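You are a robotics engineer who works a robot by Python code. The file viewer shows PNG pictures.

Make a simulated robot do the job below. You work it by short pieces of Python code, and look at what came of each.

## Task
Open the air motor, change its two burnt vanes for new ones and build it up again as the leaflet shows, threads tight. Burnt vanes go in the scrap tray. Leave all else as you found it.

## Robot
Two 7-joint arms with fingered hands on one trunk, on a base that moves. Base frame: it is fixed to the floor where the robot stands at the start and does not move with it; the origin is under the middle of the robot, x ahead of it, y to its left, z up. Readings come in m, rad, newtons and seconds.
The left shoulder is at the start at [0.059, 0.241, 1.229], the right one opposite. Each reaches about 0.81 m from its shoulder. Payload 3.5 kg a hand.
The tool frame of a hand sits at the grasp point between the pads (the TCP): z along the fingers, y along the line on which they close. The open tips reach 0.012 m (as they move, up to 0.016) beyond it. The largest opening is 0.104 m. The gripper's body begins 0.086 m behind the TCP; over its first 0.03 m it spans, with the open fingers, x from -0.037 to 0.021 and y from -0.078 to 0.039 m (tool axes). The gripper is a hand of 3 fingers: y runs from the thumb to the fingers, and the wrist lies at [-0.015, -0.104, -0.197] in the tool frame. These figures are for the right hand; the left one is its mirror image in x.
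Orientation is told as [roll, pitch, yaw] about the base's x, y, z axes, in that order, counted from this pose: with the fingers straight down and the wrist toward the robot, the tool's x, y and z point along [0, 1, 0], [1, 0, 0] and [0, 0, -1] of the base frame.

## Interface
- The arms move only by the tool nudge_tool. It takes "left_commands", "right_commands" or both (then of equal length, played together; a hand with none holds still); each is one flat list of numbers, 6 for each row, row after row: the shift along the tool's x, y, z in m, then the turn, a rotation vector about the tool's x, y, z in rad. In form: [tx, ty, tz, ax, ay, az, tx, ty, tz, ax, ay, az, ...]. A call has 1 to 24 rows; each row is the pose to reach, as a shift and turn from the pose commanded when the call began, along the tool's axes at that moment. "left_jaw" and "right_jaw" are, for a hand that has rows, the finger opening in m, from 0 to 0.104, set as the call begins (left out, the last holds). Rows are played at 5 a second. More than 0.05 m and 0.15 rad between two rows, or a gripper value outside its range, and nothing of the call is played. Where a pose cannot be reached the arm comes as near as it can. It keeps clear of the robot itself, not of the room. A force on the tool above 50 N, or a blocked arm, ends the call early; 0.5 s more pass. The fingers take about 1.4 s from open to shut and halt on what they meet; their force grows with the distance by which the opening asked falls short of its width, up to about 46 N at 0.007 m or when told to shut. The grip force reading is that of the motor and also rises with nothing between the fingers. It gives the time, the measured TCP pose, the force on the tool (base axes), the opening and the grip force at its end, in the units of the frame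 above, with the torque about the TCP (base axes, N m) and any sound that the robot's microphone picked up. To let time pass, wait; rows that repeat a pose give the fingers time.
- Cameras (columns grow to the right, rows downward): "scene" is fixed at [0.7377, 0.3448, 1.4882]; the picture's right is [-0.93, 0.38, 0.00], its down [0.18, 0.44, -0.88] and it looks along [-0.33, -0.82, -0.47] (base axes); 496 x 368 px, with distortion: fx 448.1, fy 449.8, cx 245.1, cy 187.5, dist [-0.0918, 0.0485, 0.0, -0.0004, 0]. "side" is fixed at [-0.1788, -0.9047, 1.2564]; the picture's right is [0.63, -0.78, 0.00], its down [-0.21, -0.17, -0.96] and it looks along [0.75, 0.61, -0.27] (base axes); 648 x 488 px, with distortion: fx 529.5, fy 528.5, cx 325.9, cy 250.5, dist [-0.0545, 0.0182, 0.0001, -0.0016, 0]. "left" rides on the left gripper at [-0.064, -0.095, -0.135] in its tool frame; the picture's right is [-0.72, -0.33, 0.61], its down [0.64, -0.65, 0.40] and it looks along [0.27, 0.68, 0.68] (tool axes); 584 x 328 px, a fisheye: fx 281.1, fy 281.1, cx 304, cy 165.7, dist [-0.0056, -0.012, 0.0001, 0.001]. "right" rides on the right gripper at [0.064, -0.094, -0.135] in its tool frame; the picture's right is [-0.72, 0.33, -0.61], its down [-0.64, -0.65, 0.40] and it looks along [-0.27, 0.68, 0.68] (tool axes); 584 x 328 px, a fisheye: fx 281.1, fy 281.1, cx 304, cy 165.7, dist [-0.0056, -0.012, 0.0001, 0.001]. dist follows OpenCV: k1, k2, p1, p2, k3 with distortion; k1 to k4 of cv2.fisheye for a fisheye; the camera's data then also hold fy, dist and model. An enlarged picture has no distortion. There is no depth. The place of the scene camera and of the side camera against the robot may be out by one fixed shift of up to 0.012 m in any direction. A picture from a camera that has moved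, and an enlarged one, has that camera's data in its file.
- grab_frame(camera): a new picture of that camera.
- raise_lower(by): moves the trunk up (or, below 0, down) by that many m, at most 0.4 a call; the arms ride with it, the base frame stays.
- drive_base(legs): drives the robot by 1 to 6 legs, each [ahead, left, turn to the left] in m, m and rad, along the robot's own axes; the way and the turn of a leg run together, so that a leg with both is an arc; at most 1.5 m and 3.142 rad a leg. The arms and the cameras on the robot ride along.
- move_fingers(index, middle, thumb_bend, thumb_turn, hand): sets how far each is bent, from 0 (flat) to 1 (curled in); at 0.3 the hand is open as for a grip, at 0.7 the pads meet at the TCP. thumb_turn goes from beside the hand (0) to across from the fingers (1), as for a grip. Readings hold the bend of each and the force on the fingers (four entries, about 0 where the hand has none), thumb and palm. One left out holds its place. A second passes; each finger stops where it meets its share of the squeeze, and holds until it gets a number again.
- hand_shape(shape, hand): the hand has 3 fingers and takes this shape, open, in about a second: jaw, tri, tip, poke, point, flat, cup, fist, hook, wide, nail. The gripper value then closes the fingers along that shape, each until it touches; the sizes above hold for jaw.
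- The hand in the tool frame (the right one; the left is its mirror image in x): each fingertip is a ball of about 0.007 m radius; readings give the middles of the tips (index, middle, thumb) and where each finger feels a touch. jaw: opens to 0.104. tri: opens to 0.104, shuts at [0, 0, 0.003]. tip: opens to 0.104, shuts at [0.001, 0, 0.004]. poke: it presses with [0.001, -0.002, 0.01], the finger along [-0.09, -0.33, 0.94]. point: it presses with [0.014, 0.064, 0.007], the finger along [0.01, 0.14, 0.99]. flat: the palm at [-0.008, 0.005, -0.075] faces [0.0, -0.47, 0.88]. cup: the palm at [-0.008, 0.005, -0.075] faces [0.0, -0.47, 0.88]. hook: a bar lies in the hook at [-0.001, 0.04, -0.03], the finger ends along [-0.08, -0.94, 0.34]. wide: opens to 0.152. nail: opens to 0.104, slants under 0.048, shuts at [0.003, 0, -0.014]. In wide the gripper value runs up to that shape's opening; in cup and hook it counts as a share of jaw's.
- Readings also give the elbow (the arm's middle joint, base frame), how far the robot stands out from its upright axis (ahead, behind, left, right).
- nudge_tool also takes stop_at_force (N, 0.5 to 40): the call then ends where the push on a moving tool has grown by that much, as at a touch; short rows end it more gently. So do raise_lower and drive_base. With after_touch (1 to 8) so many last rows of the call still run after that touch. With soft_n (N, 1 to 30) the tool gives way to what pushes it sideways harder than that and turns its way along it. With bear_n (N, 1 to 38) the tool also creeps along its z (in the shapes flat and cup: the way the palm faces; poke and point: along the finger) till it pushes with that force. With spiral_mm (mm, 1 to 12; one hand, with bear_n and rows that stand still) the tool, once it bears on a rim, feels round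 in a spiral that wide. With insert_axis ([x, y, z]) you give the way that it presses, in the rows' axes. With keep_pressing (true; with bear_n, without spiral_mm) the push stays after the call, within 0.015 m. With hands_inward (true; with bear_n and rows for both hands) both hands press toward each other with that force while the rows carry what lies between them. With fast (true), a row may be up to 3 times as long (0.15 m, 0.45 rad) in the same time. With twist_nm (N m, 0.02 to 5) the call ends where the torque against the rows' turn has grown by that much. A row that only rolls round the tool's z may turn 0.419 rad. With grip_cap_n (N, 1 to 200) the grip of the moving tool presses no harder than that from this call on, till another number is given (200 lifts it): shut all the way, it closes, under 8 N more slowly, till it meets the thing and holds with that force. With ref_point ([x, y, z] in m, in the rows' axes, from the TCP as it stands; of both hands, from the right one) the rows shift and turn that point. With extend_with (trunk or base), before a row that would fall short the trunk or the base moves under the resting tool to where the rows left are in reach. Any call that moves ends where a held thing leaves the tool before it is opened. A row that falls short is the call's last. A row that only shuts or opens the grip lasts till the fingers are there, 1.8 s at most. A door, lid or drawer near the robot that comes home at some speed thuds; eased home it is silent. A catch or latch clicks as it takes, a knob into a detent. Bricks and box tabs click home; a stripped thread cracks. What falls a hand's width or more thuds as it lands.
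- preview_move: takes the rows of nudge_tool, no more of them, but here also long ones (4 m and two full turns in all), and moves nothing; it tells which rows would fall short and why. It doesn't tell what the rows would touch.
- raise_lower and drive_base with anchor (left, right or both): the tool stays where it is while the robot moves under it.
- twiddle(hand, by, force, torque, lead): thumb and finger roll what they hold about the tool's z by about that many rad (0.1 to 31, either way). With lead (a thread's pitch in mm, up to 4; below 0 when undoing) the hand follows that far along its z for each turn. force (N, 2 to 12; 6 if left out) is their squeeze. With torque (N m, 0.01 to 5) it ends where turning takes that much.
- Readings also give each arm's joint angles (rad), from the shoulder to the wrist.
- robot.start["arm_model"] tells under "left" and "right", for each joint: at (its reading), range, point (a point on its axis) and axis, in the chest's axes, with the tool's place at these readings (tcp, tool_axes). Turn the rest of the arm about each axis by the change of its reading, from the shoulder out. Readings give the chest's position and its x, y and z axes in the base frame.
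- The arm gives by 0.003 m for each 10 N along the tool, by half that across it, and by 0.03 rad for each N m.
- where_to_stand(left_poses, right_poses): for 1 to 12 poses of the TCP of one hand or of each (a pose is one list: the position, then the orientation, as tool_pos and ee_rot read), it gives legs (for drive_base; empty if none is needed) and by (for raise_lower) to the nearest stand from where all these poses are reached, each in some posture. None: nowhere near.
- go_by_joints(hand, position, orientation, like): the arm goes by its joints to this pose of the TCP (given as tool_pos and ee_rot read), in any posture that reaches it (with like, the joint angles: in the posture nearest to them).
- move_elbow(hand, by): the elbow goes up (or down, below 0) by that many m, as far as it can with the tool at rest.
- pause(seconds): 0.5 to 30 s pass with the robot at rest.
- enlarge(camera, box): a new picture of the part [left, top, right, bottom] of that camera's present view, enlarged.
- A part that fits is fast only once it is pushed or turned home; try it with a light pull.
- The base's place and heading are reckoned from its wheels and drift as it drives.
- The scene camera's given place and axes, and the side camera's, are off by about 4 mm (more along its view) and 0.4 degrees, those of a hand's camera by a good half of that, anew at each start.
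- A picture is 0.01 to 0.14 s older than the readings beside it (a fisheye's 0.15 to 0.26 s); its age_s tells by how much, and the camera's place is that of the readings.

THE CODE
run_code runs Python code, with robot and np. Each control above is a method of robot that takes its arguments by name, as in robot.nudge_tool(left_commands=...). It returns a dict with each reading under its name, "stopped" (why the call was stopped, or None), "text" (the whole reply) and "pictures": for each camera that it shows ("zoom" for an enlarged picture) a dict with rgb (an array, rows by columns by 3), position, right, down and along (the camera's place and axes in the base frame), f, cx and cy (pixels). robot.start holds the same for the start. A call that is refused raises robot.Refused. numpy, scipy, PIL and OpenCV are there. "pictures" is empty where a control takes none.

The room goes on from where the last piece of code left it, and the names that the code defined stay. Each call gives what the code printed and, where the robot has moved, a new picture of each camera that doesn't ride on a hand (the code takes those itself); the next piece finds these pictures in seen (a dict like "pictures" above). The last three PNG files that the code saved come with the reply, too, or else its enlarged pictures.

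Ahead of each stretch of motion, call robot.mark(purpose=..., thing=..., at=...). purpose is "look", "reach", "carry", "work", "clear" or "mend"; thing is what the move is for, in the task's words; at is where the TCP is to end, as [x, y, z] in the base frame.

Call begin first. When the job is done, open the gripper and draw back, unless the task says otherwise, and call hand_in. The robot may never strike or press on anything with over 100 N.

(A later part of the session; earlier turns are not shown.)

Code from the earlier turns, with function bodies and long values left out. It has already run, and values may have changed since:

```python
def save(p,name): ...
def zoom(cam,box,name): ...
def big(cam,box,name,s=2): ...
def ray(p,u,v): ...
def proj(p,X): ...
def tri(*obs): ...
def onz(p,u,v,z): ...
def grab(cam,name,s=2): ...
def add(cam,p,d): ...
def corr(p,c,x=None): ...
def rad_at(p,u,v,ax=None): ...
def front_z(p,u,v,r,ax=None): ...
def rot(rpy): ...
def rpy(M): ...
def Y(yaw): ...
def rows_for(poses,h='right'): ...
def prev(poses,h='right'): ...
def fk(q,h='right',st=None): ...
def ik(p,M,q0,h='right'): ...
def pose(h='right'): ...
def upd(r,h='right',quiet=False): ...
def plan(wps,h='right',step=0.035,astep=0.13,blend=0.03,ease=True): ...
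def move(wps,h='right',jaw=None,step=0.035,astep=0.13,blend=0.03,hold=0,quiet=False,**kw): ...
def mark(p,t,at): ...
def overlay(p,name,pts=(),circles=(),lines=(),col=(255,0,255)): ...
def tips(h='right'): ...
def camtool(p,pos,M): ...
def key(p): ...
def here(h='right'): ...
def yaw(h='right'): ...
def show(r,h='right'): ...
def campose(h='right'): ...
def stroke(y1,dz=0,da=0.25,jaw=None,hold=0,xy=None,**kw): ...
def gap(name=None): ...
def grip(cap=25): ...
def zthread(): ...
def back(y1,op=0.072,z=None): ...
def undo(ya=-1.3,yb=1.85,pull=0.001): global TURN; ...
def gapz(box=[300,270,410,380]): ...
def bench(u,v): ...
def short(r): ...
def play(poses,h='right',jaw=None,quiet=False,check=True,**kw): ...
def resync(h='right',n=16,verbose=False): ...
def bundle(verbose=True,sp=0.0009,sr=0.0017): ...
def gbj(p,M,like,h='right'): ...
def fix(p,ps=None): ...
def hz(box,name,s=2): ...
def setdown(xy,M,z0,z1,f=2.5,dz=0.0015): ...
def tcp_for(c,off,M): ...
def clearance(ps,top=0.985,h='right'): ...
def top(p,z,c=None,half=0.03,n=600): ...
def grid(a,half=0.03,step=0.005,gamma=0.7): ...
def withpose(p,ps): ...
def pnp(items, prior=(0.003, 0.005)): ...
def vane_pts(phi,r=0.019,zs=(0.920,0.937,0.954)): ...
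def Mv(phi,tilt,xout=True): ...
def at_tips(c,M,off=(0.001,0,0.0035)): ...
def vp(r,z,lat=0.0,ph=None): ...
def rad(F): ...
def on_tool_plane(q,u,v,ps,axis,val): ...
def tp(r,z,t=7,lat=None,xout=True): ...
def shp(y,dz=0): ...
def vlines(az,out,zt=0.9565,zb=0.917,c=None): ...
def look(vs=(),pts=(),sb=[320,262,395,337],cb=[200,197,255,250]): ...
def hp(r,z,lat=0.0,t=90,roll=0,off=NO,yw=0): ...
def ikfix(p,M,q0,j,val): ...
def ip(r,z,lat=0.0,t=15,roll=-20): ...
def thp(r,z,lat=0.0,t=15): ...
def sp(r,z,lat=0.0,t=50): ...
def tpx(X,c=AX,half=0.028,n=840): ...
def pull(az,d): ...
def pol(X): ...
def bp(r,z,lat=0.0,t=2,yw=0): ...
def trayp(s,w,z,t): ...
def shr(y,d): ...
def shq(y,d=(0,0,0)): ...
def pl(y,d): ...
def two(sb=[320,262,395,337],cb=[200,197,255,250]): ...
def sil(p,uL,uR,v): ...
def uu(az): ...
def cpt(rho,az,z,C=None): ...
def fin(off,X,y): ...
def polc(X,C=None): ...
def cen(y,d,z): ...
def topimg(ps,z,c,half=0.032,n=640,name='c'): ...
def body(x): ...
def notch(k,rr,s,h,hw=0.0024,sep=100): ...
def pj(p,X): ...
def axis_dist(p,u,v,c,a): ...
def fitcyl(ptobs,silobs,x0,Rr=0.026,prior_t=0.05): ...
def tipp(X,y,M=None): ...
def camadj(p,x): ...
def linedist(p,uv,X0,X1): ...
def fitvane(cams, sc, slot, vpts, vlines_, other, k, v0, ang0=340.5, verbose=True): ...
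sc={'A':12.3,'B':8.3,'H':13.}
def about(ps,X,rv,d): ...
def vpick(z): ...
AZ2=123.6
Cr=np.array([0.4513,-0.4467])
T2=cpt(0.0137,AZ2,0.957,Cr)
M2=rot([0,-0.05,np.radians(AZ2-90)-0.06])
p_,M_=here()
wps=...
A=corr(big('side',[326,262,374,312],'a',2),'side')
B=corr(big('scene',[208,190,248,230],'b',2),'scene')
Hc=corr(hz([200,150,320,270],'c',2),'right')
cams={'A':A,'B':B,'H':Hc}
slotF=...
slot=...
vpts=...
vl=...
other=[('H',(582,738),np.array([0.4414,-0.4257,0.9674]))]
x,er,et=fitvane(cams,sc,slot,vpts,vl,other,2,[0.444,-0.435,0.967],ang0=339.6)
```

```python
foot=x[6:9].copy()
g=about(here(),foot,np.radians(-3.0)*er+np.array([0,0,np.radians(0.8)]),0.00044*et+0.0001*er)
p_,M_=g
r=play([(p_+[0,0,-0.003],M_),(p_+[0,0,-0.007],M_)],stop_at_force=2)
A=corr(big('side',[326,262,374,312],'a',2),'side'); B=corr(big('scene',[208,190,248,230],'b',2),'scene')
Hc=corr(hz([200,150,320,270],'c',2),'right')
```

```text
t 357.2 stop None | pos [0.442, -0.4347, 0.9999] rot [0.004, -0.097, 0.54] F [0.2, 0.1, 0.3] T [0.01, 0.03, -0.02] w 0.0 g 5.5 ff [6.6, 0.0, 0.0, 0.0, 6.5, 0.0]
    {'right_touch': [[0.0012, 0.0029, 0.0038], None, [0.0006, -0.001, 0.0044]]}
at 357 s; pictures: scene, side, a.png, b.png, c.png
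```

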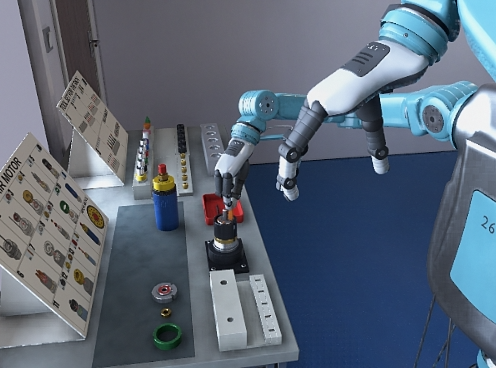

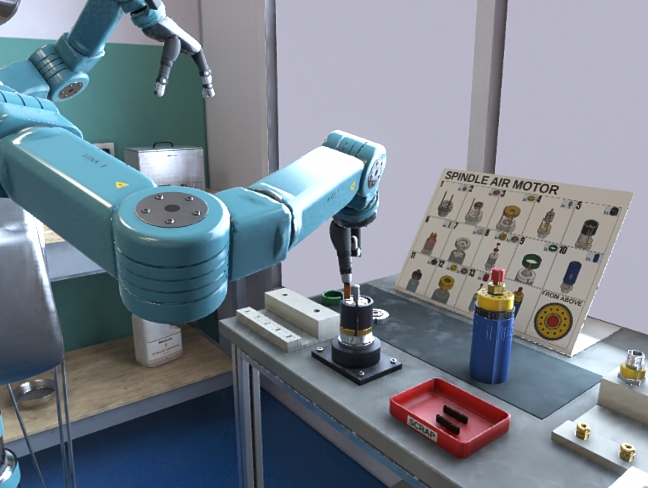

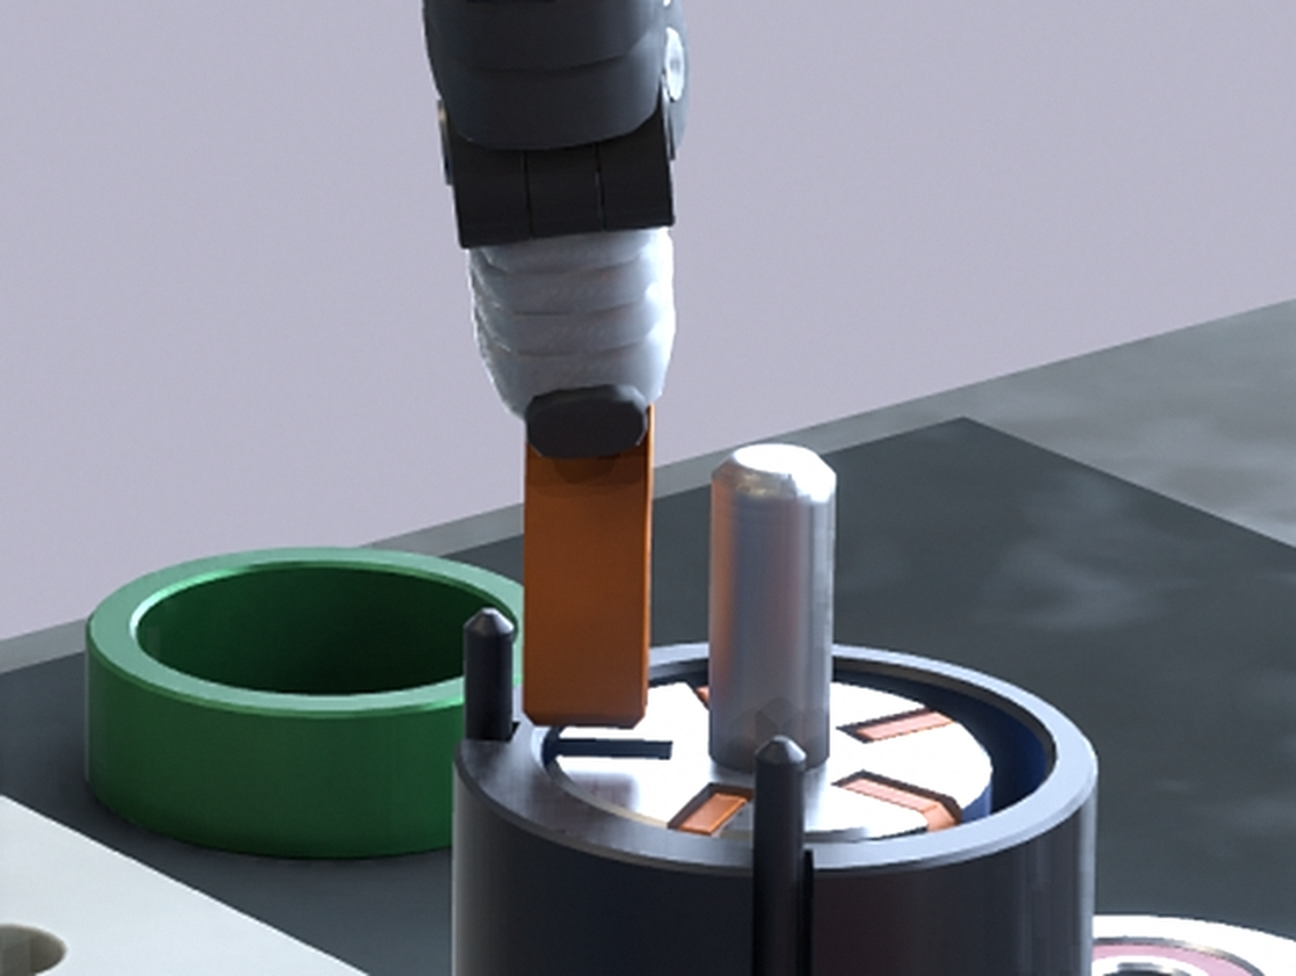

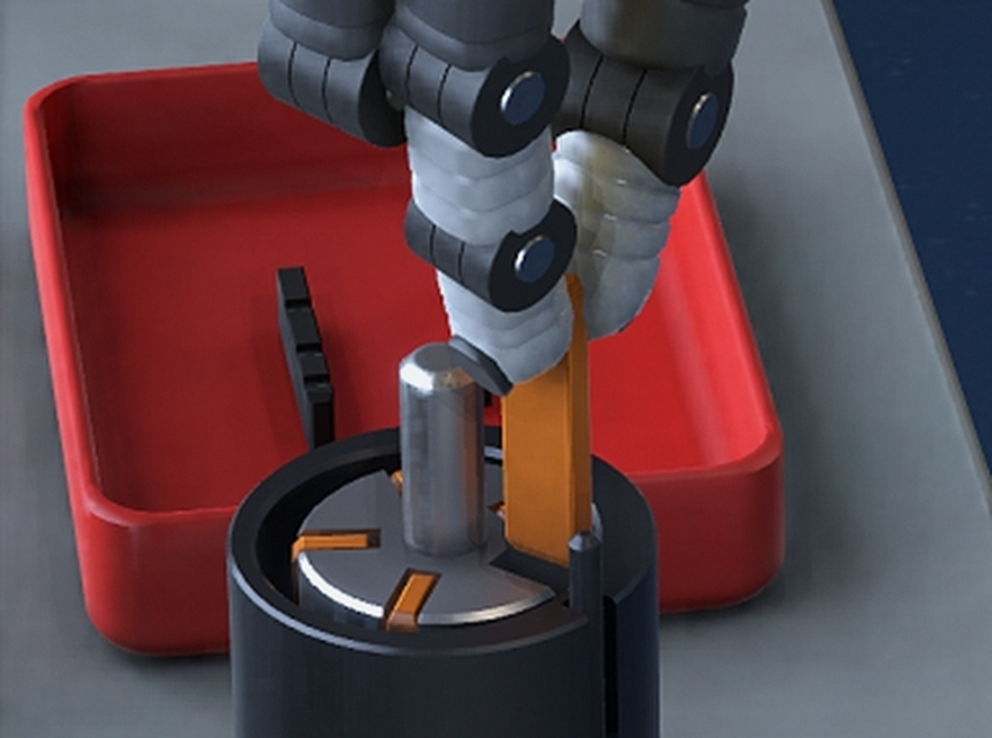

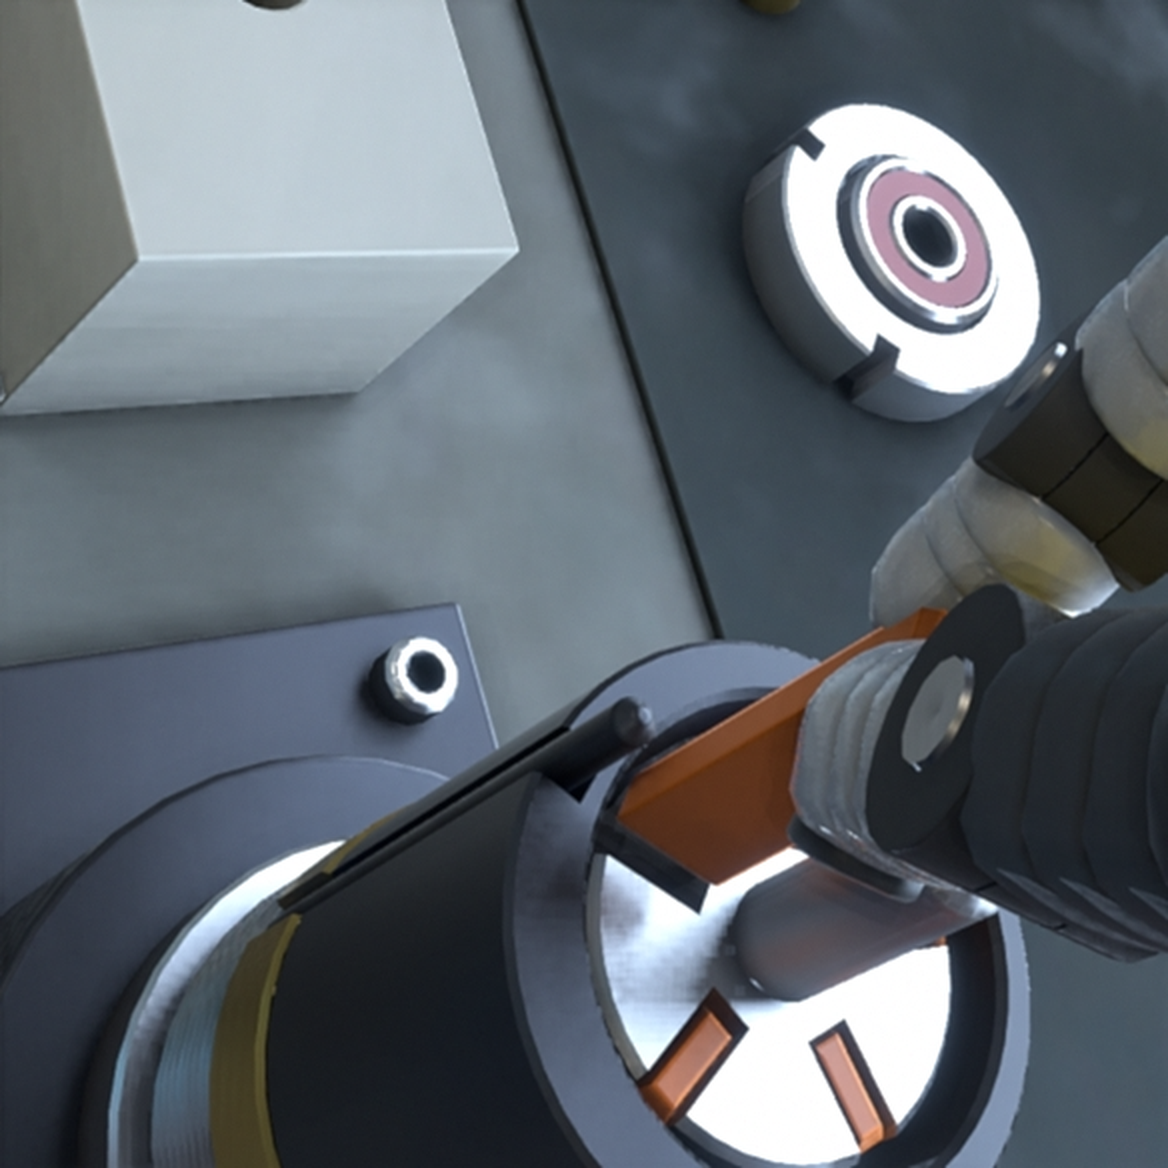

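```python
cams={'A':A,'B':B,'H':Hc}
slot=slotF+[('H',(698,912),2,1,None),('H',(715,988),3,-1,None),('H',(749,1028),3,1,None),('H',(809,1043),4,-1,None),('H',(845,1019),4,1,None)]
vpts=[('A',(522,712),1,1,0),('A',(642,717),-1,1,0),('B',(505,537),-1,-1,0),('H',(618,820),1,1,0),('H',(717,885),-1,1,0),('H',(636,778),1,-1,0)]
vl=[('A',(525,460),1,1),('A',(653,420),-1,-1),('A',(648,705),-1,-1),('B',(501,410),-1,-1),('B',(568,360),1,-1),('B',(577,525),1,-1),('B',(583,310),1,1),('B',(593,500),1,1),('H',(900,622),1,-1),('H',(790,722),1,1)]
other=[('H',(640,719),np.array([0.4414,-0.4257,0.9674]))]
x,er,et=fitvane(cams,sc,slot,vpts,vl,other,2,[0.444,-0.435,0.960],ang0=339.6,verbose=False)
print(r['right_elbow'], here()[0], pose()[0])
```

```text
rotor [ 0.4513 -0.4468  0.957 ] slot az 123.6 rin 7.97 slot w 4.17 | W 10.02 t 3.87 rms 0.195
vane foot: rho 15.11 lat 0.50 dz 4.17 | inner gap 2.12 | yaw err 1.4 deg | top leans out -0.4, leans lat -1.0 deg
[0.0712, -0.5291, 1.1348] [ 0.4425 -0.4367  1.0006] [ 0.442  -0.4347  0.9999]
at 357 s; pictures: none, as the robot has not moved
```

```python
foot=x[6:9].copy()
g=about(here(),foot,np.radians(-0.6)*er+np.array([0,0,np.radians(-1.0)]),-0.0005*et-0.0017*er+[0,0,-0.0012])
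r=play([g],stop_at_force=2)
A=corr(big('side',[326,262,374,312],'a',2),'side'); B=corr(big('scene',[208,190,248,230],'b',2),'scene')
Hc=corr(hz([200,150,320,270],'c',2),'right'); print(r['right_elbow'])
```

```text
t 357.7 stop None | pos [0.4421, -0.4376, 0.9975] rot [0.004, -0.111, 0.522] F [-0.6, 0.4, 0.7] T [0.01, 0.0, 0.02] w 0.0 g 6.0 ff [6.6, 0.0, 0.0, 0.1, 6.5, 0.1]
    {'right_touch': [[0.0015, 0.0028, 0.0038], None, [0.0008, -0.0009, 0.0043]]}
[0.0667, -0.5273, 1.1309]
at 358 s; pictures: scene, side, a.png, b.png, c.png
```

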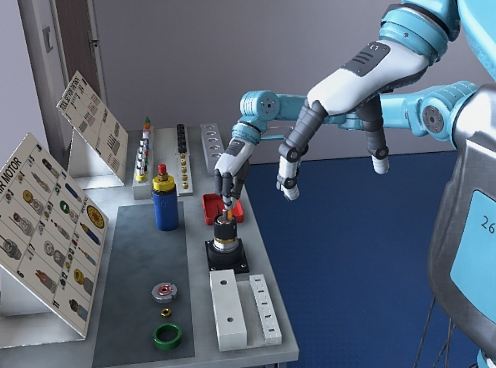

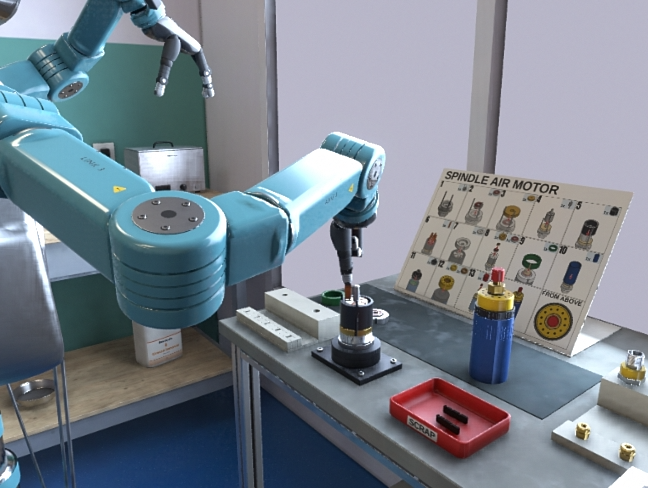

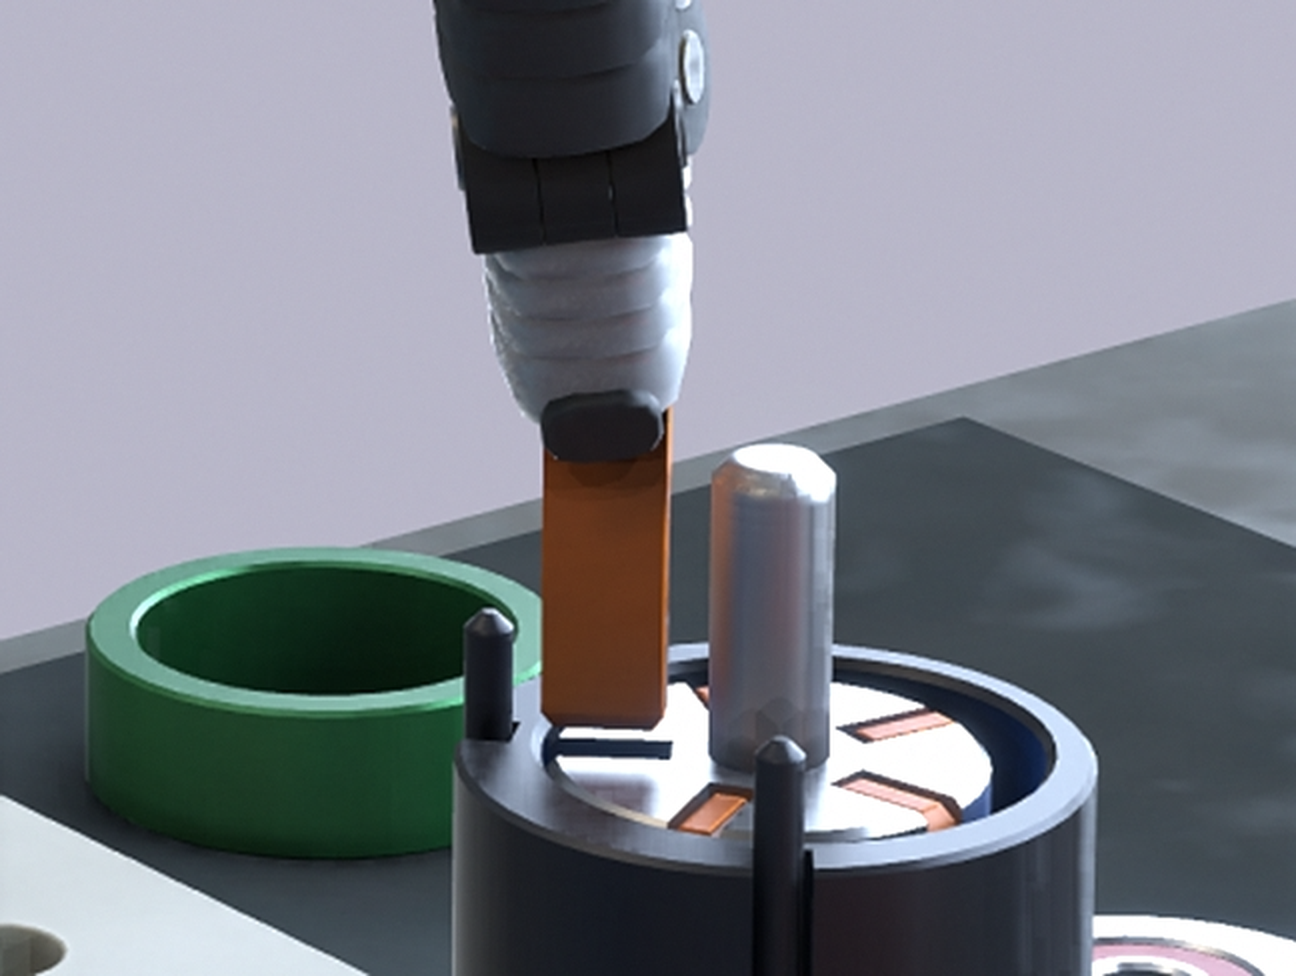

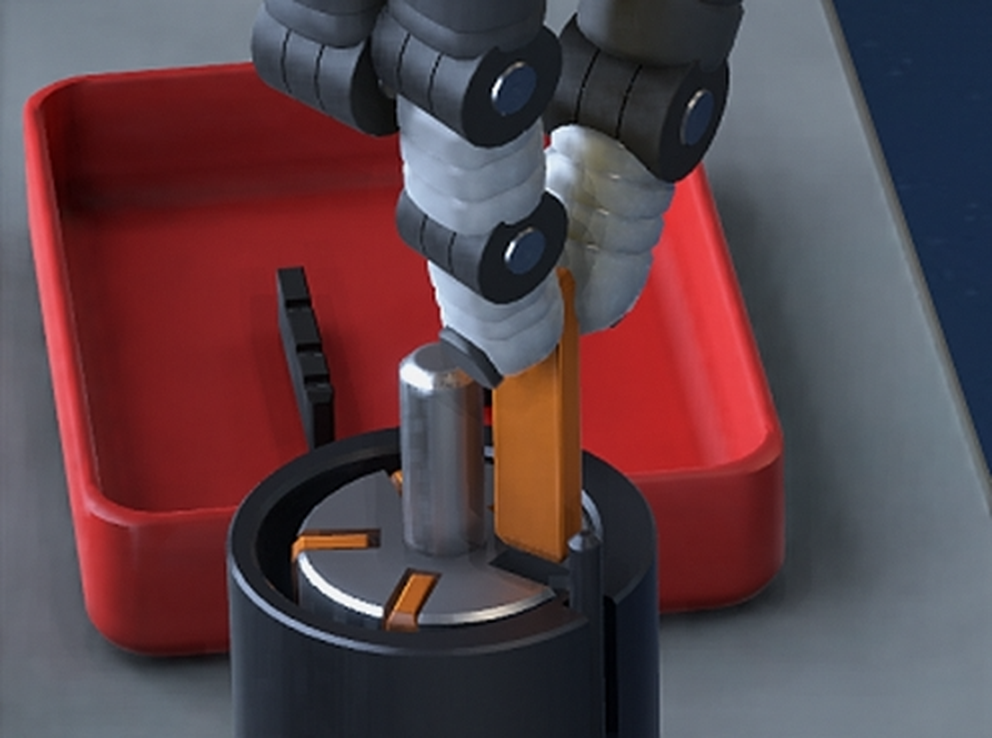

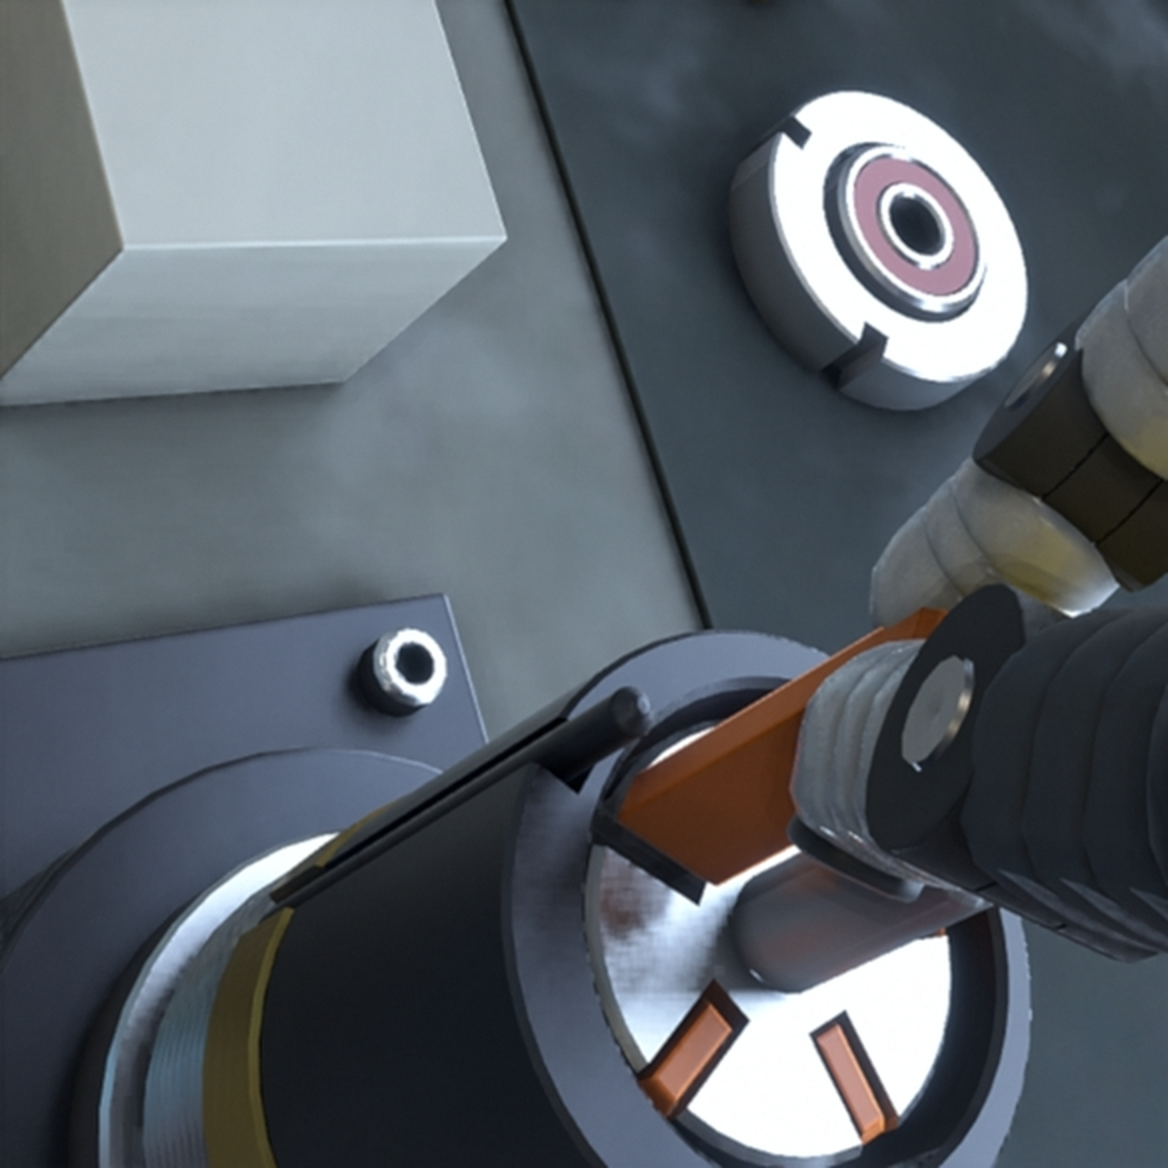

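```python
cams={'A':A,'B':B,'H':Hc}
slot=slotF+[('H',(697,904),2,1,None),('H',(715,980),3,-1,None),('H',(749,1020),3,1,None),('H',(810,1035),4,-1,None),('H',(846,1011),4,1,None)]
vpts=[('A',(540,715),1,1,0),('A',(661,720),-1,1,0),('B',(496,534),-1,-1,0),('B',(565,557),1,-1,0),('H',(618,820),1,1,0),('H',(717,885),-1,1,0),('H',(636,778),1,-1,0)]
vl=[('A',(543,460),1,1),('A',(671,420),-1,-1),('A',(667,705),-1,-1),('B',(493,400),-1,-1),('B',(559,355),1,-1),('B',(575,310),1,1),('B',(583,500),1,1),('H',(900,622),1,-1),('H',(790,722),1,1)]
other=[('H',(638,709),np.array([0.4414,-0.4257,0.9674]))]
x,er,et=fitvane(cams,sc,slot,vpts,vl,other,2,[0.444,-0.435,0.960],ang0=339.6,verbose=False)
d=x[6:9]-x[:3]; lat=d@et; gapi=d@er-x[12]/2-x[4]
p_,M_=here(); p_=p_-lat*et+(0.0005-gapi)*er
if abs(lat)<0.0015:
    r=play([(p_+[0,0,-dz],M_) for dz in (0.0008,0.0022,0.0038,0.0055,0.0075)],stop_at_force=2)
    A=corr(big('side',[326,262,374,312],'a',2),'side'); B=corr(big('scene',[208,190,248,230],'b',2),'scene')
    Hc=corr(hz([200,150,320,270],'c',2),'right'); print(r['right_elbow'])
```

```text
rotor [ 0.4513 -0.4469  0.957 ] slot az 124.0 rin 7.94 slot w 4.12 | W 9.95 t 3.8 rms 0.133
vane foot: rho 13.73 lat 0.52 dz 3.90 | inner gap 0.82 | yaw err -0.6 deg | top leans out -0.4, leans lat -0.3 deg
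t 359.1 stop None | pos [0.4444, -0.4379, 0.9926] rot [0.005, -0.109, 0.526] F [0.1, -0.2, 0.6] T [-0.03, 0.0, -0.03] w 0.0 g 6.3 ff [6.6, 0.1, 0.0, 0.0, 6.5, 0.0]
    {'right_touch': [[0.0012, 0.003, 0.0036], None, [0.0012, -0.0006, 0.0043]]}
[0.0697, -0.528, 1.1291]
at 359 s; pictures: scene, side, a.png, b.png, c.png
```

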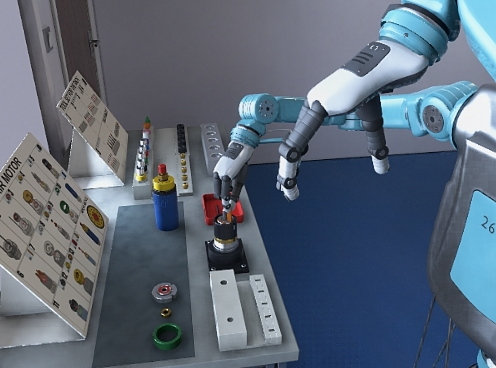

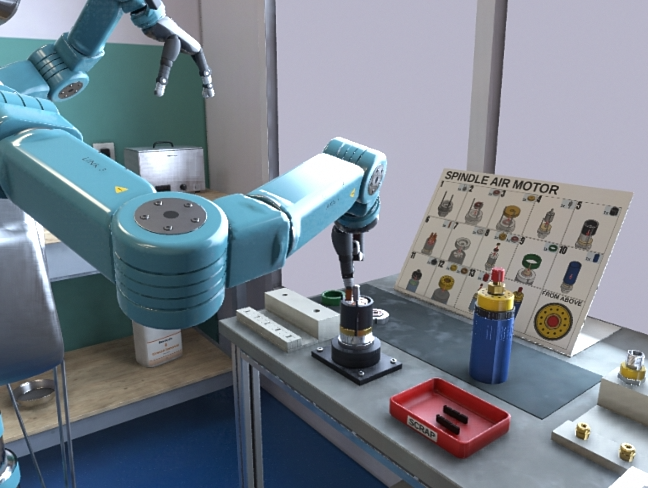

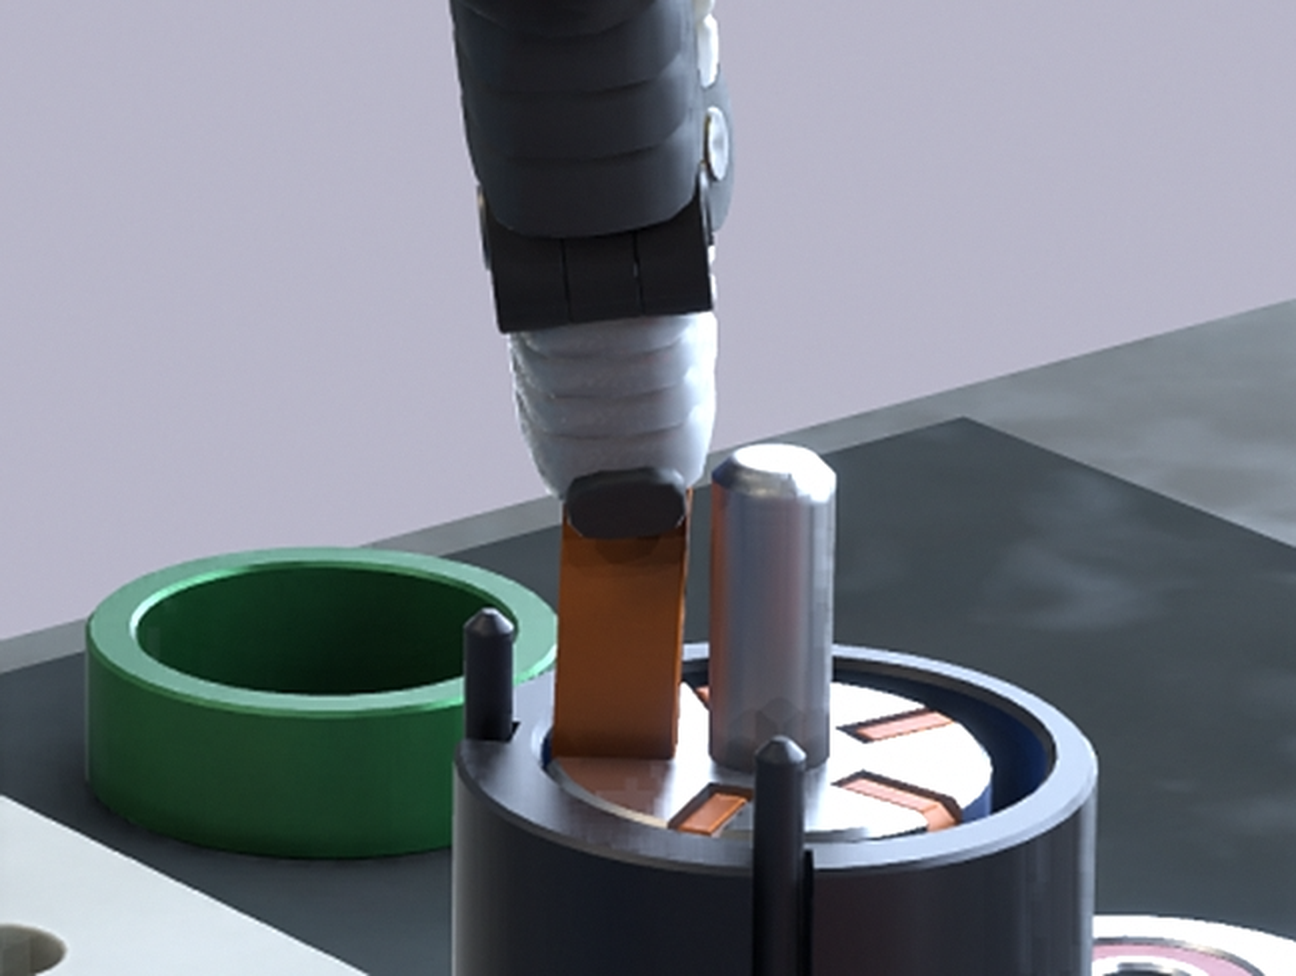

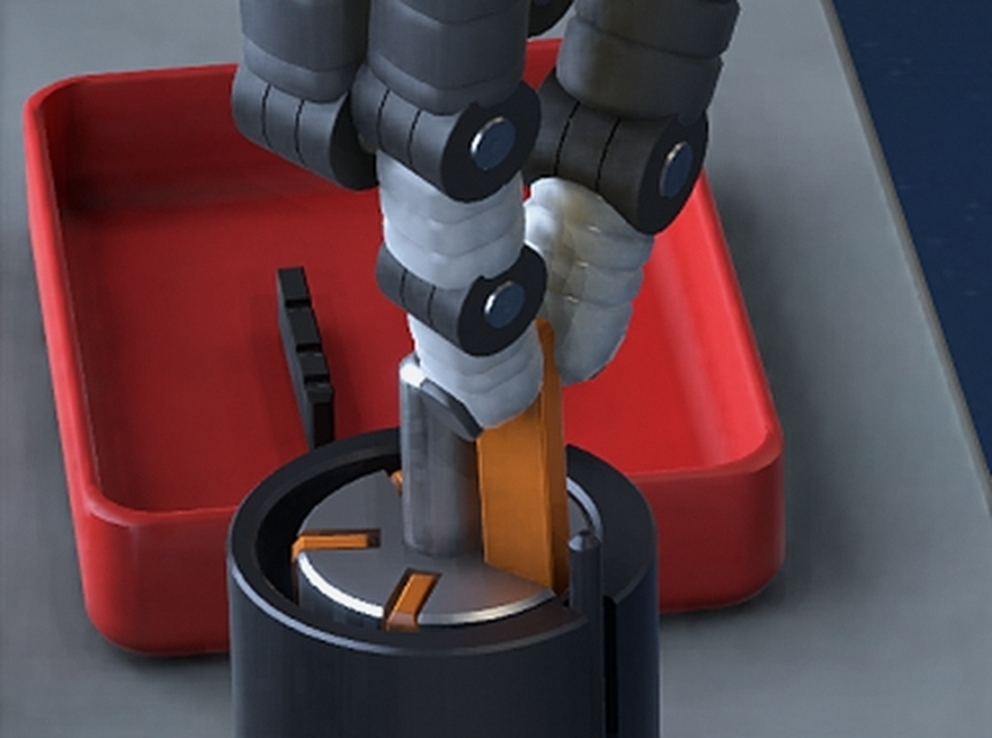

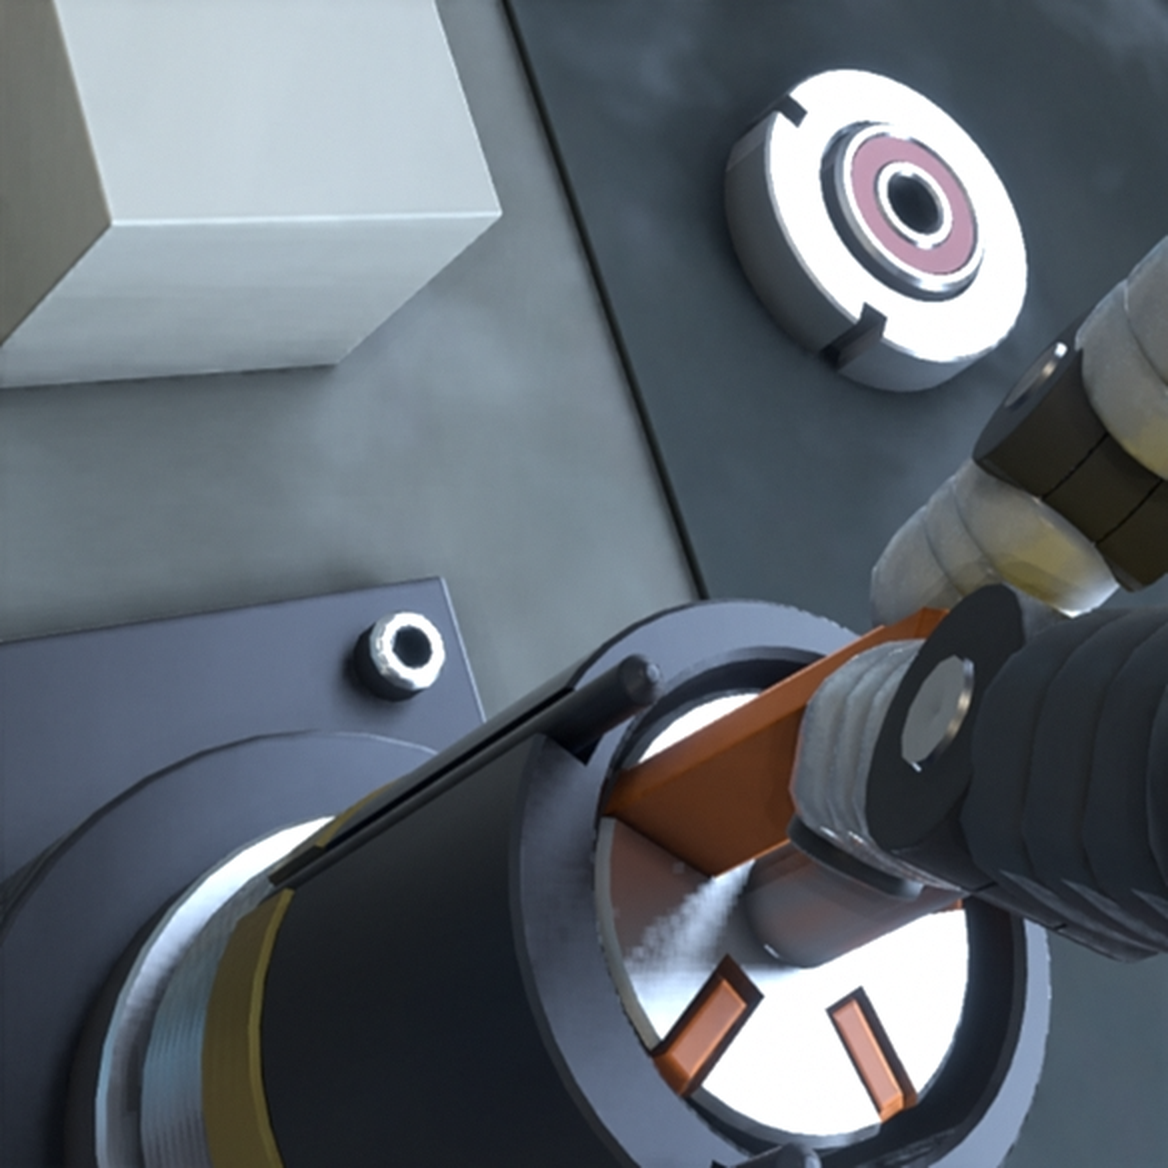

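```python
p_,M_=here(); p_=p_+0.0014*er+0.0006*et
r=play([(p_+[0,0,-dz],M_) for dz in (0.001,0.004,0.008,0.012)],stop_at_force=2.5)
A=corr(big('side',[326,266,374,316],'a',2),'side'); B=corr(big('scene',[208,192,248,232],'b',2),'scene')
```

```text
t 360.3 stop None | pos [0.4444, -0.4366, 0.9805] rot [0.005, -0.109, 0.526] F [-0.3, -0.6, 0.2] T [0.02, 0.01, -0.04] w 0.0 g 5.8 ff [6.5, 0.0, 0.0, 0.0, 6.7, 0.1]
    {'right_touch': [[0.0004, 0.0024, 0.0041], None, [0.0006, -0.001, 0.0041]]}
at 360 s; pictures: scene, side, a.png, b.png
```

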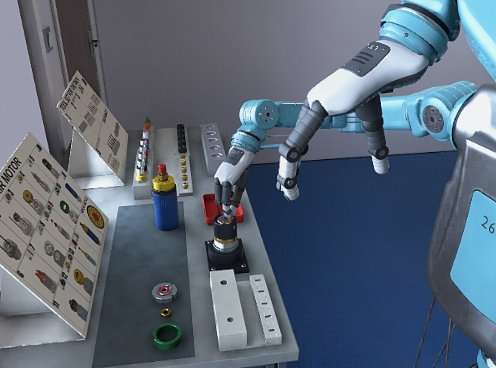

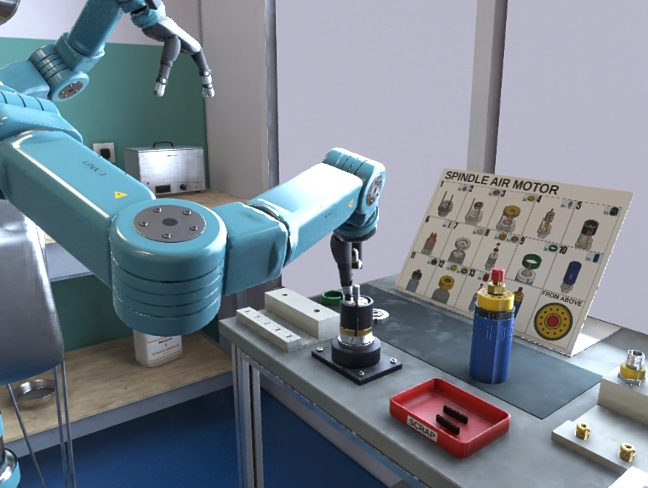

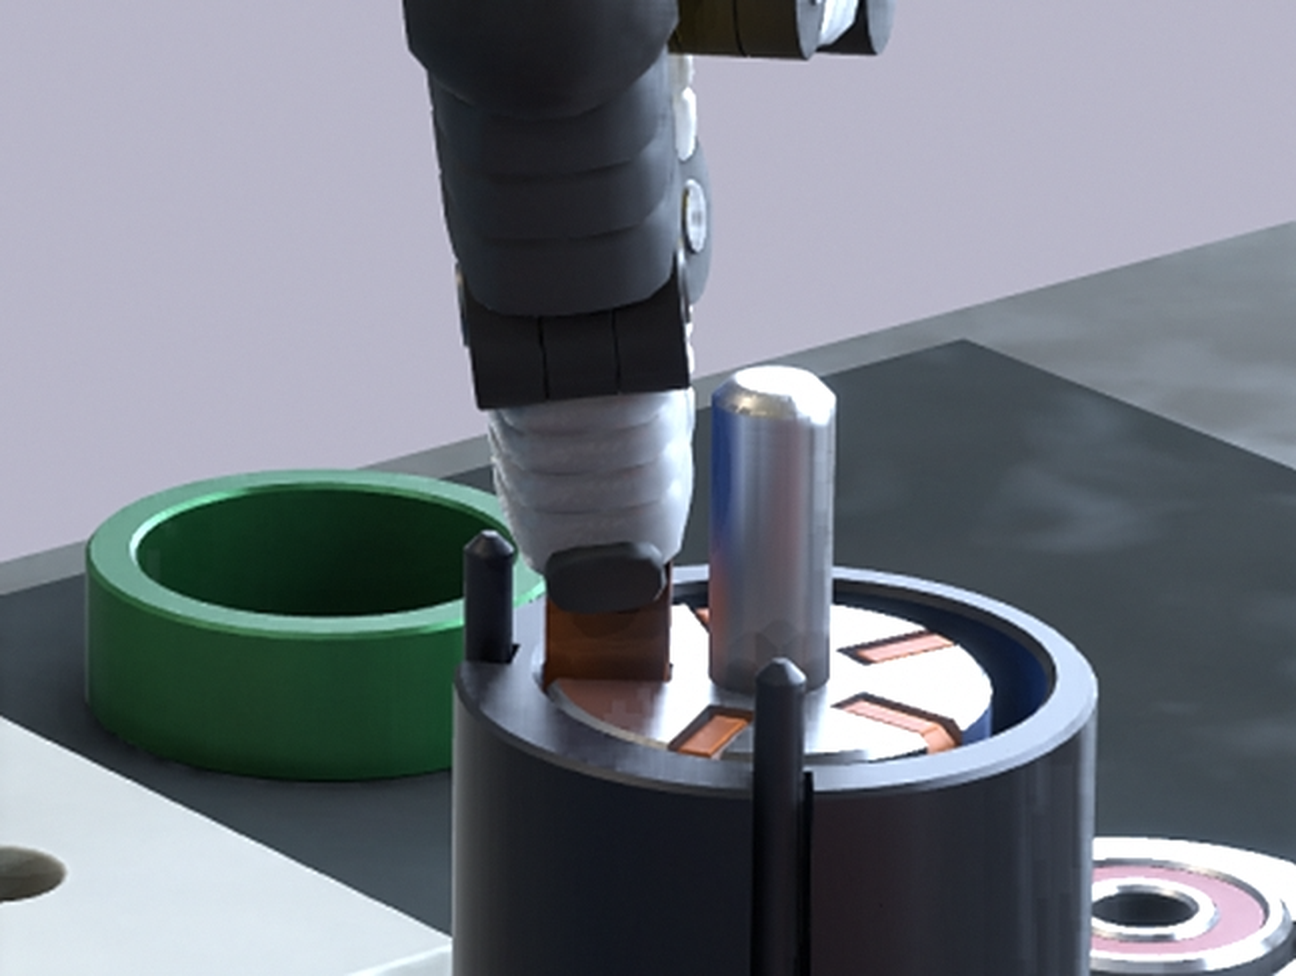

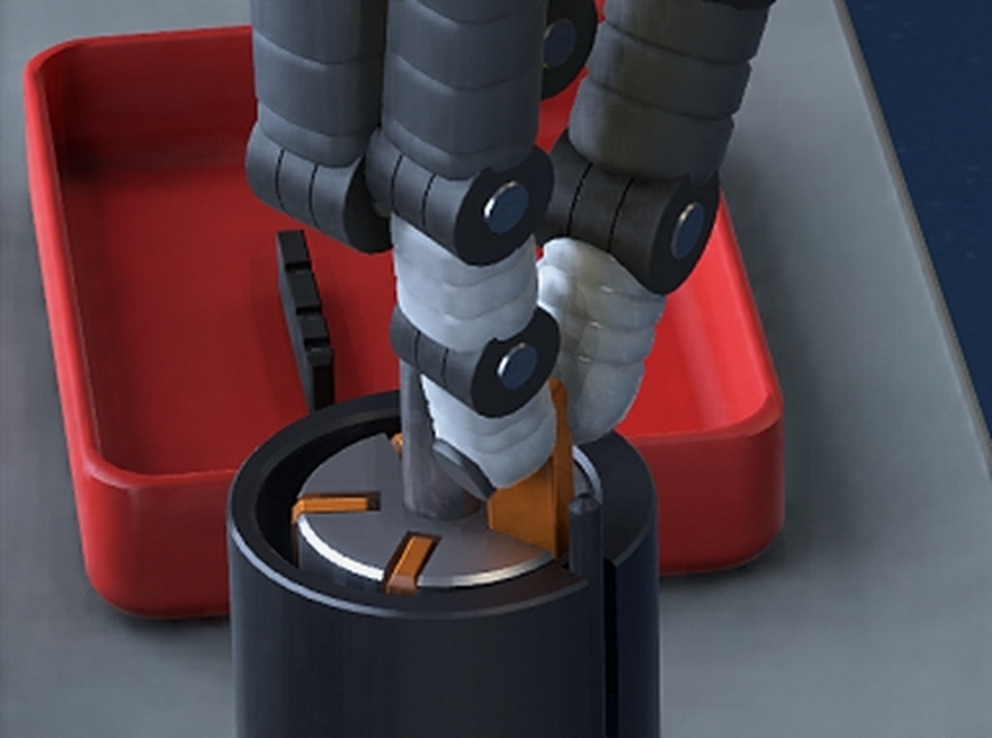

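```python
p_,M_=here()
r=play([(p_+[0,0,-dz],M_) for dz in (0.003,0.006)],stop_at_force=2.5)
mark('clear','new vane',[0.445,-0.436,1.01])
r=play([here()],jaw=0.013)
A=corr(big('side',[326,266,374,316],'a',2),'side'); B=corr(big('scene',[208,192,248,232],'b',2),'scene')
Hc=corr(hz([220,160,330,270],'c',1),'right')
```

```text
t 361.1 stop None | pos [0.4436, -0.4359, 0.9736] rot [0.005, -0.109, 0.526] F [-0.9, -0.1, -0.5] T [-0.01, -0.01, -0.05] w 0.0 g 6.0 ff [6.4, 0.0, 0.0, 0.0, 6.7, 0.0]
    {'right_touch': [[0.0014, 0.0024, 0.0036], None, [0.0003, -0.0009, 0.0039]]}
t 362.6 stop None | pos [0.4437, -0.4358, 0.9737] rot [0.005, -0.109, 0.526] F [-0.23, -0.01, -0.04] T [0.0, -0.01, 0.01] w 0.0154 g 0.0 ff [0.0, 0.0, 0.0, 0.0, 0.1, 0.0]
at 363 s; pictures: scene, side, a.png, b.png, c.png
```

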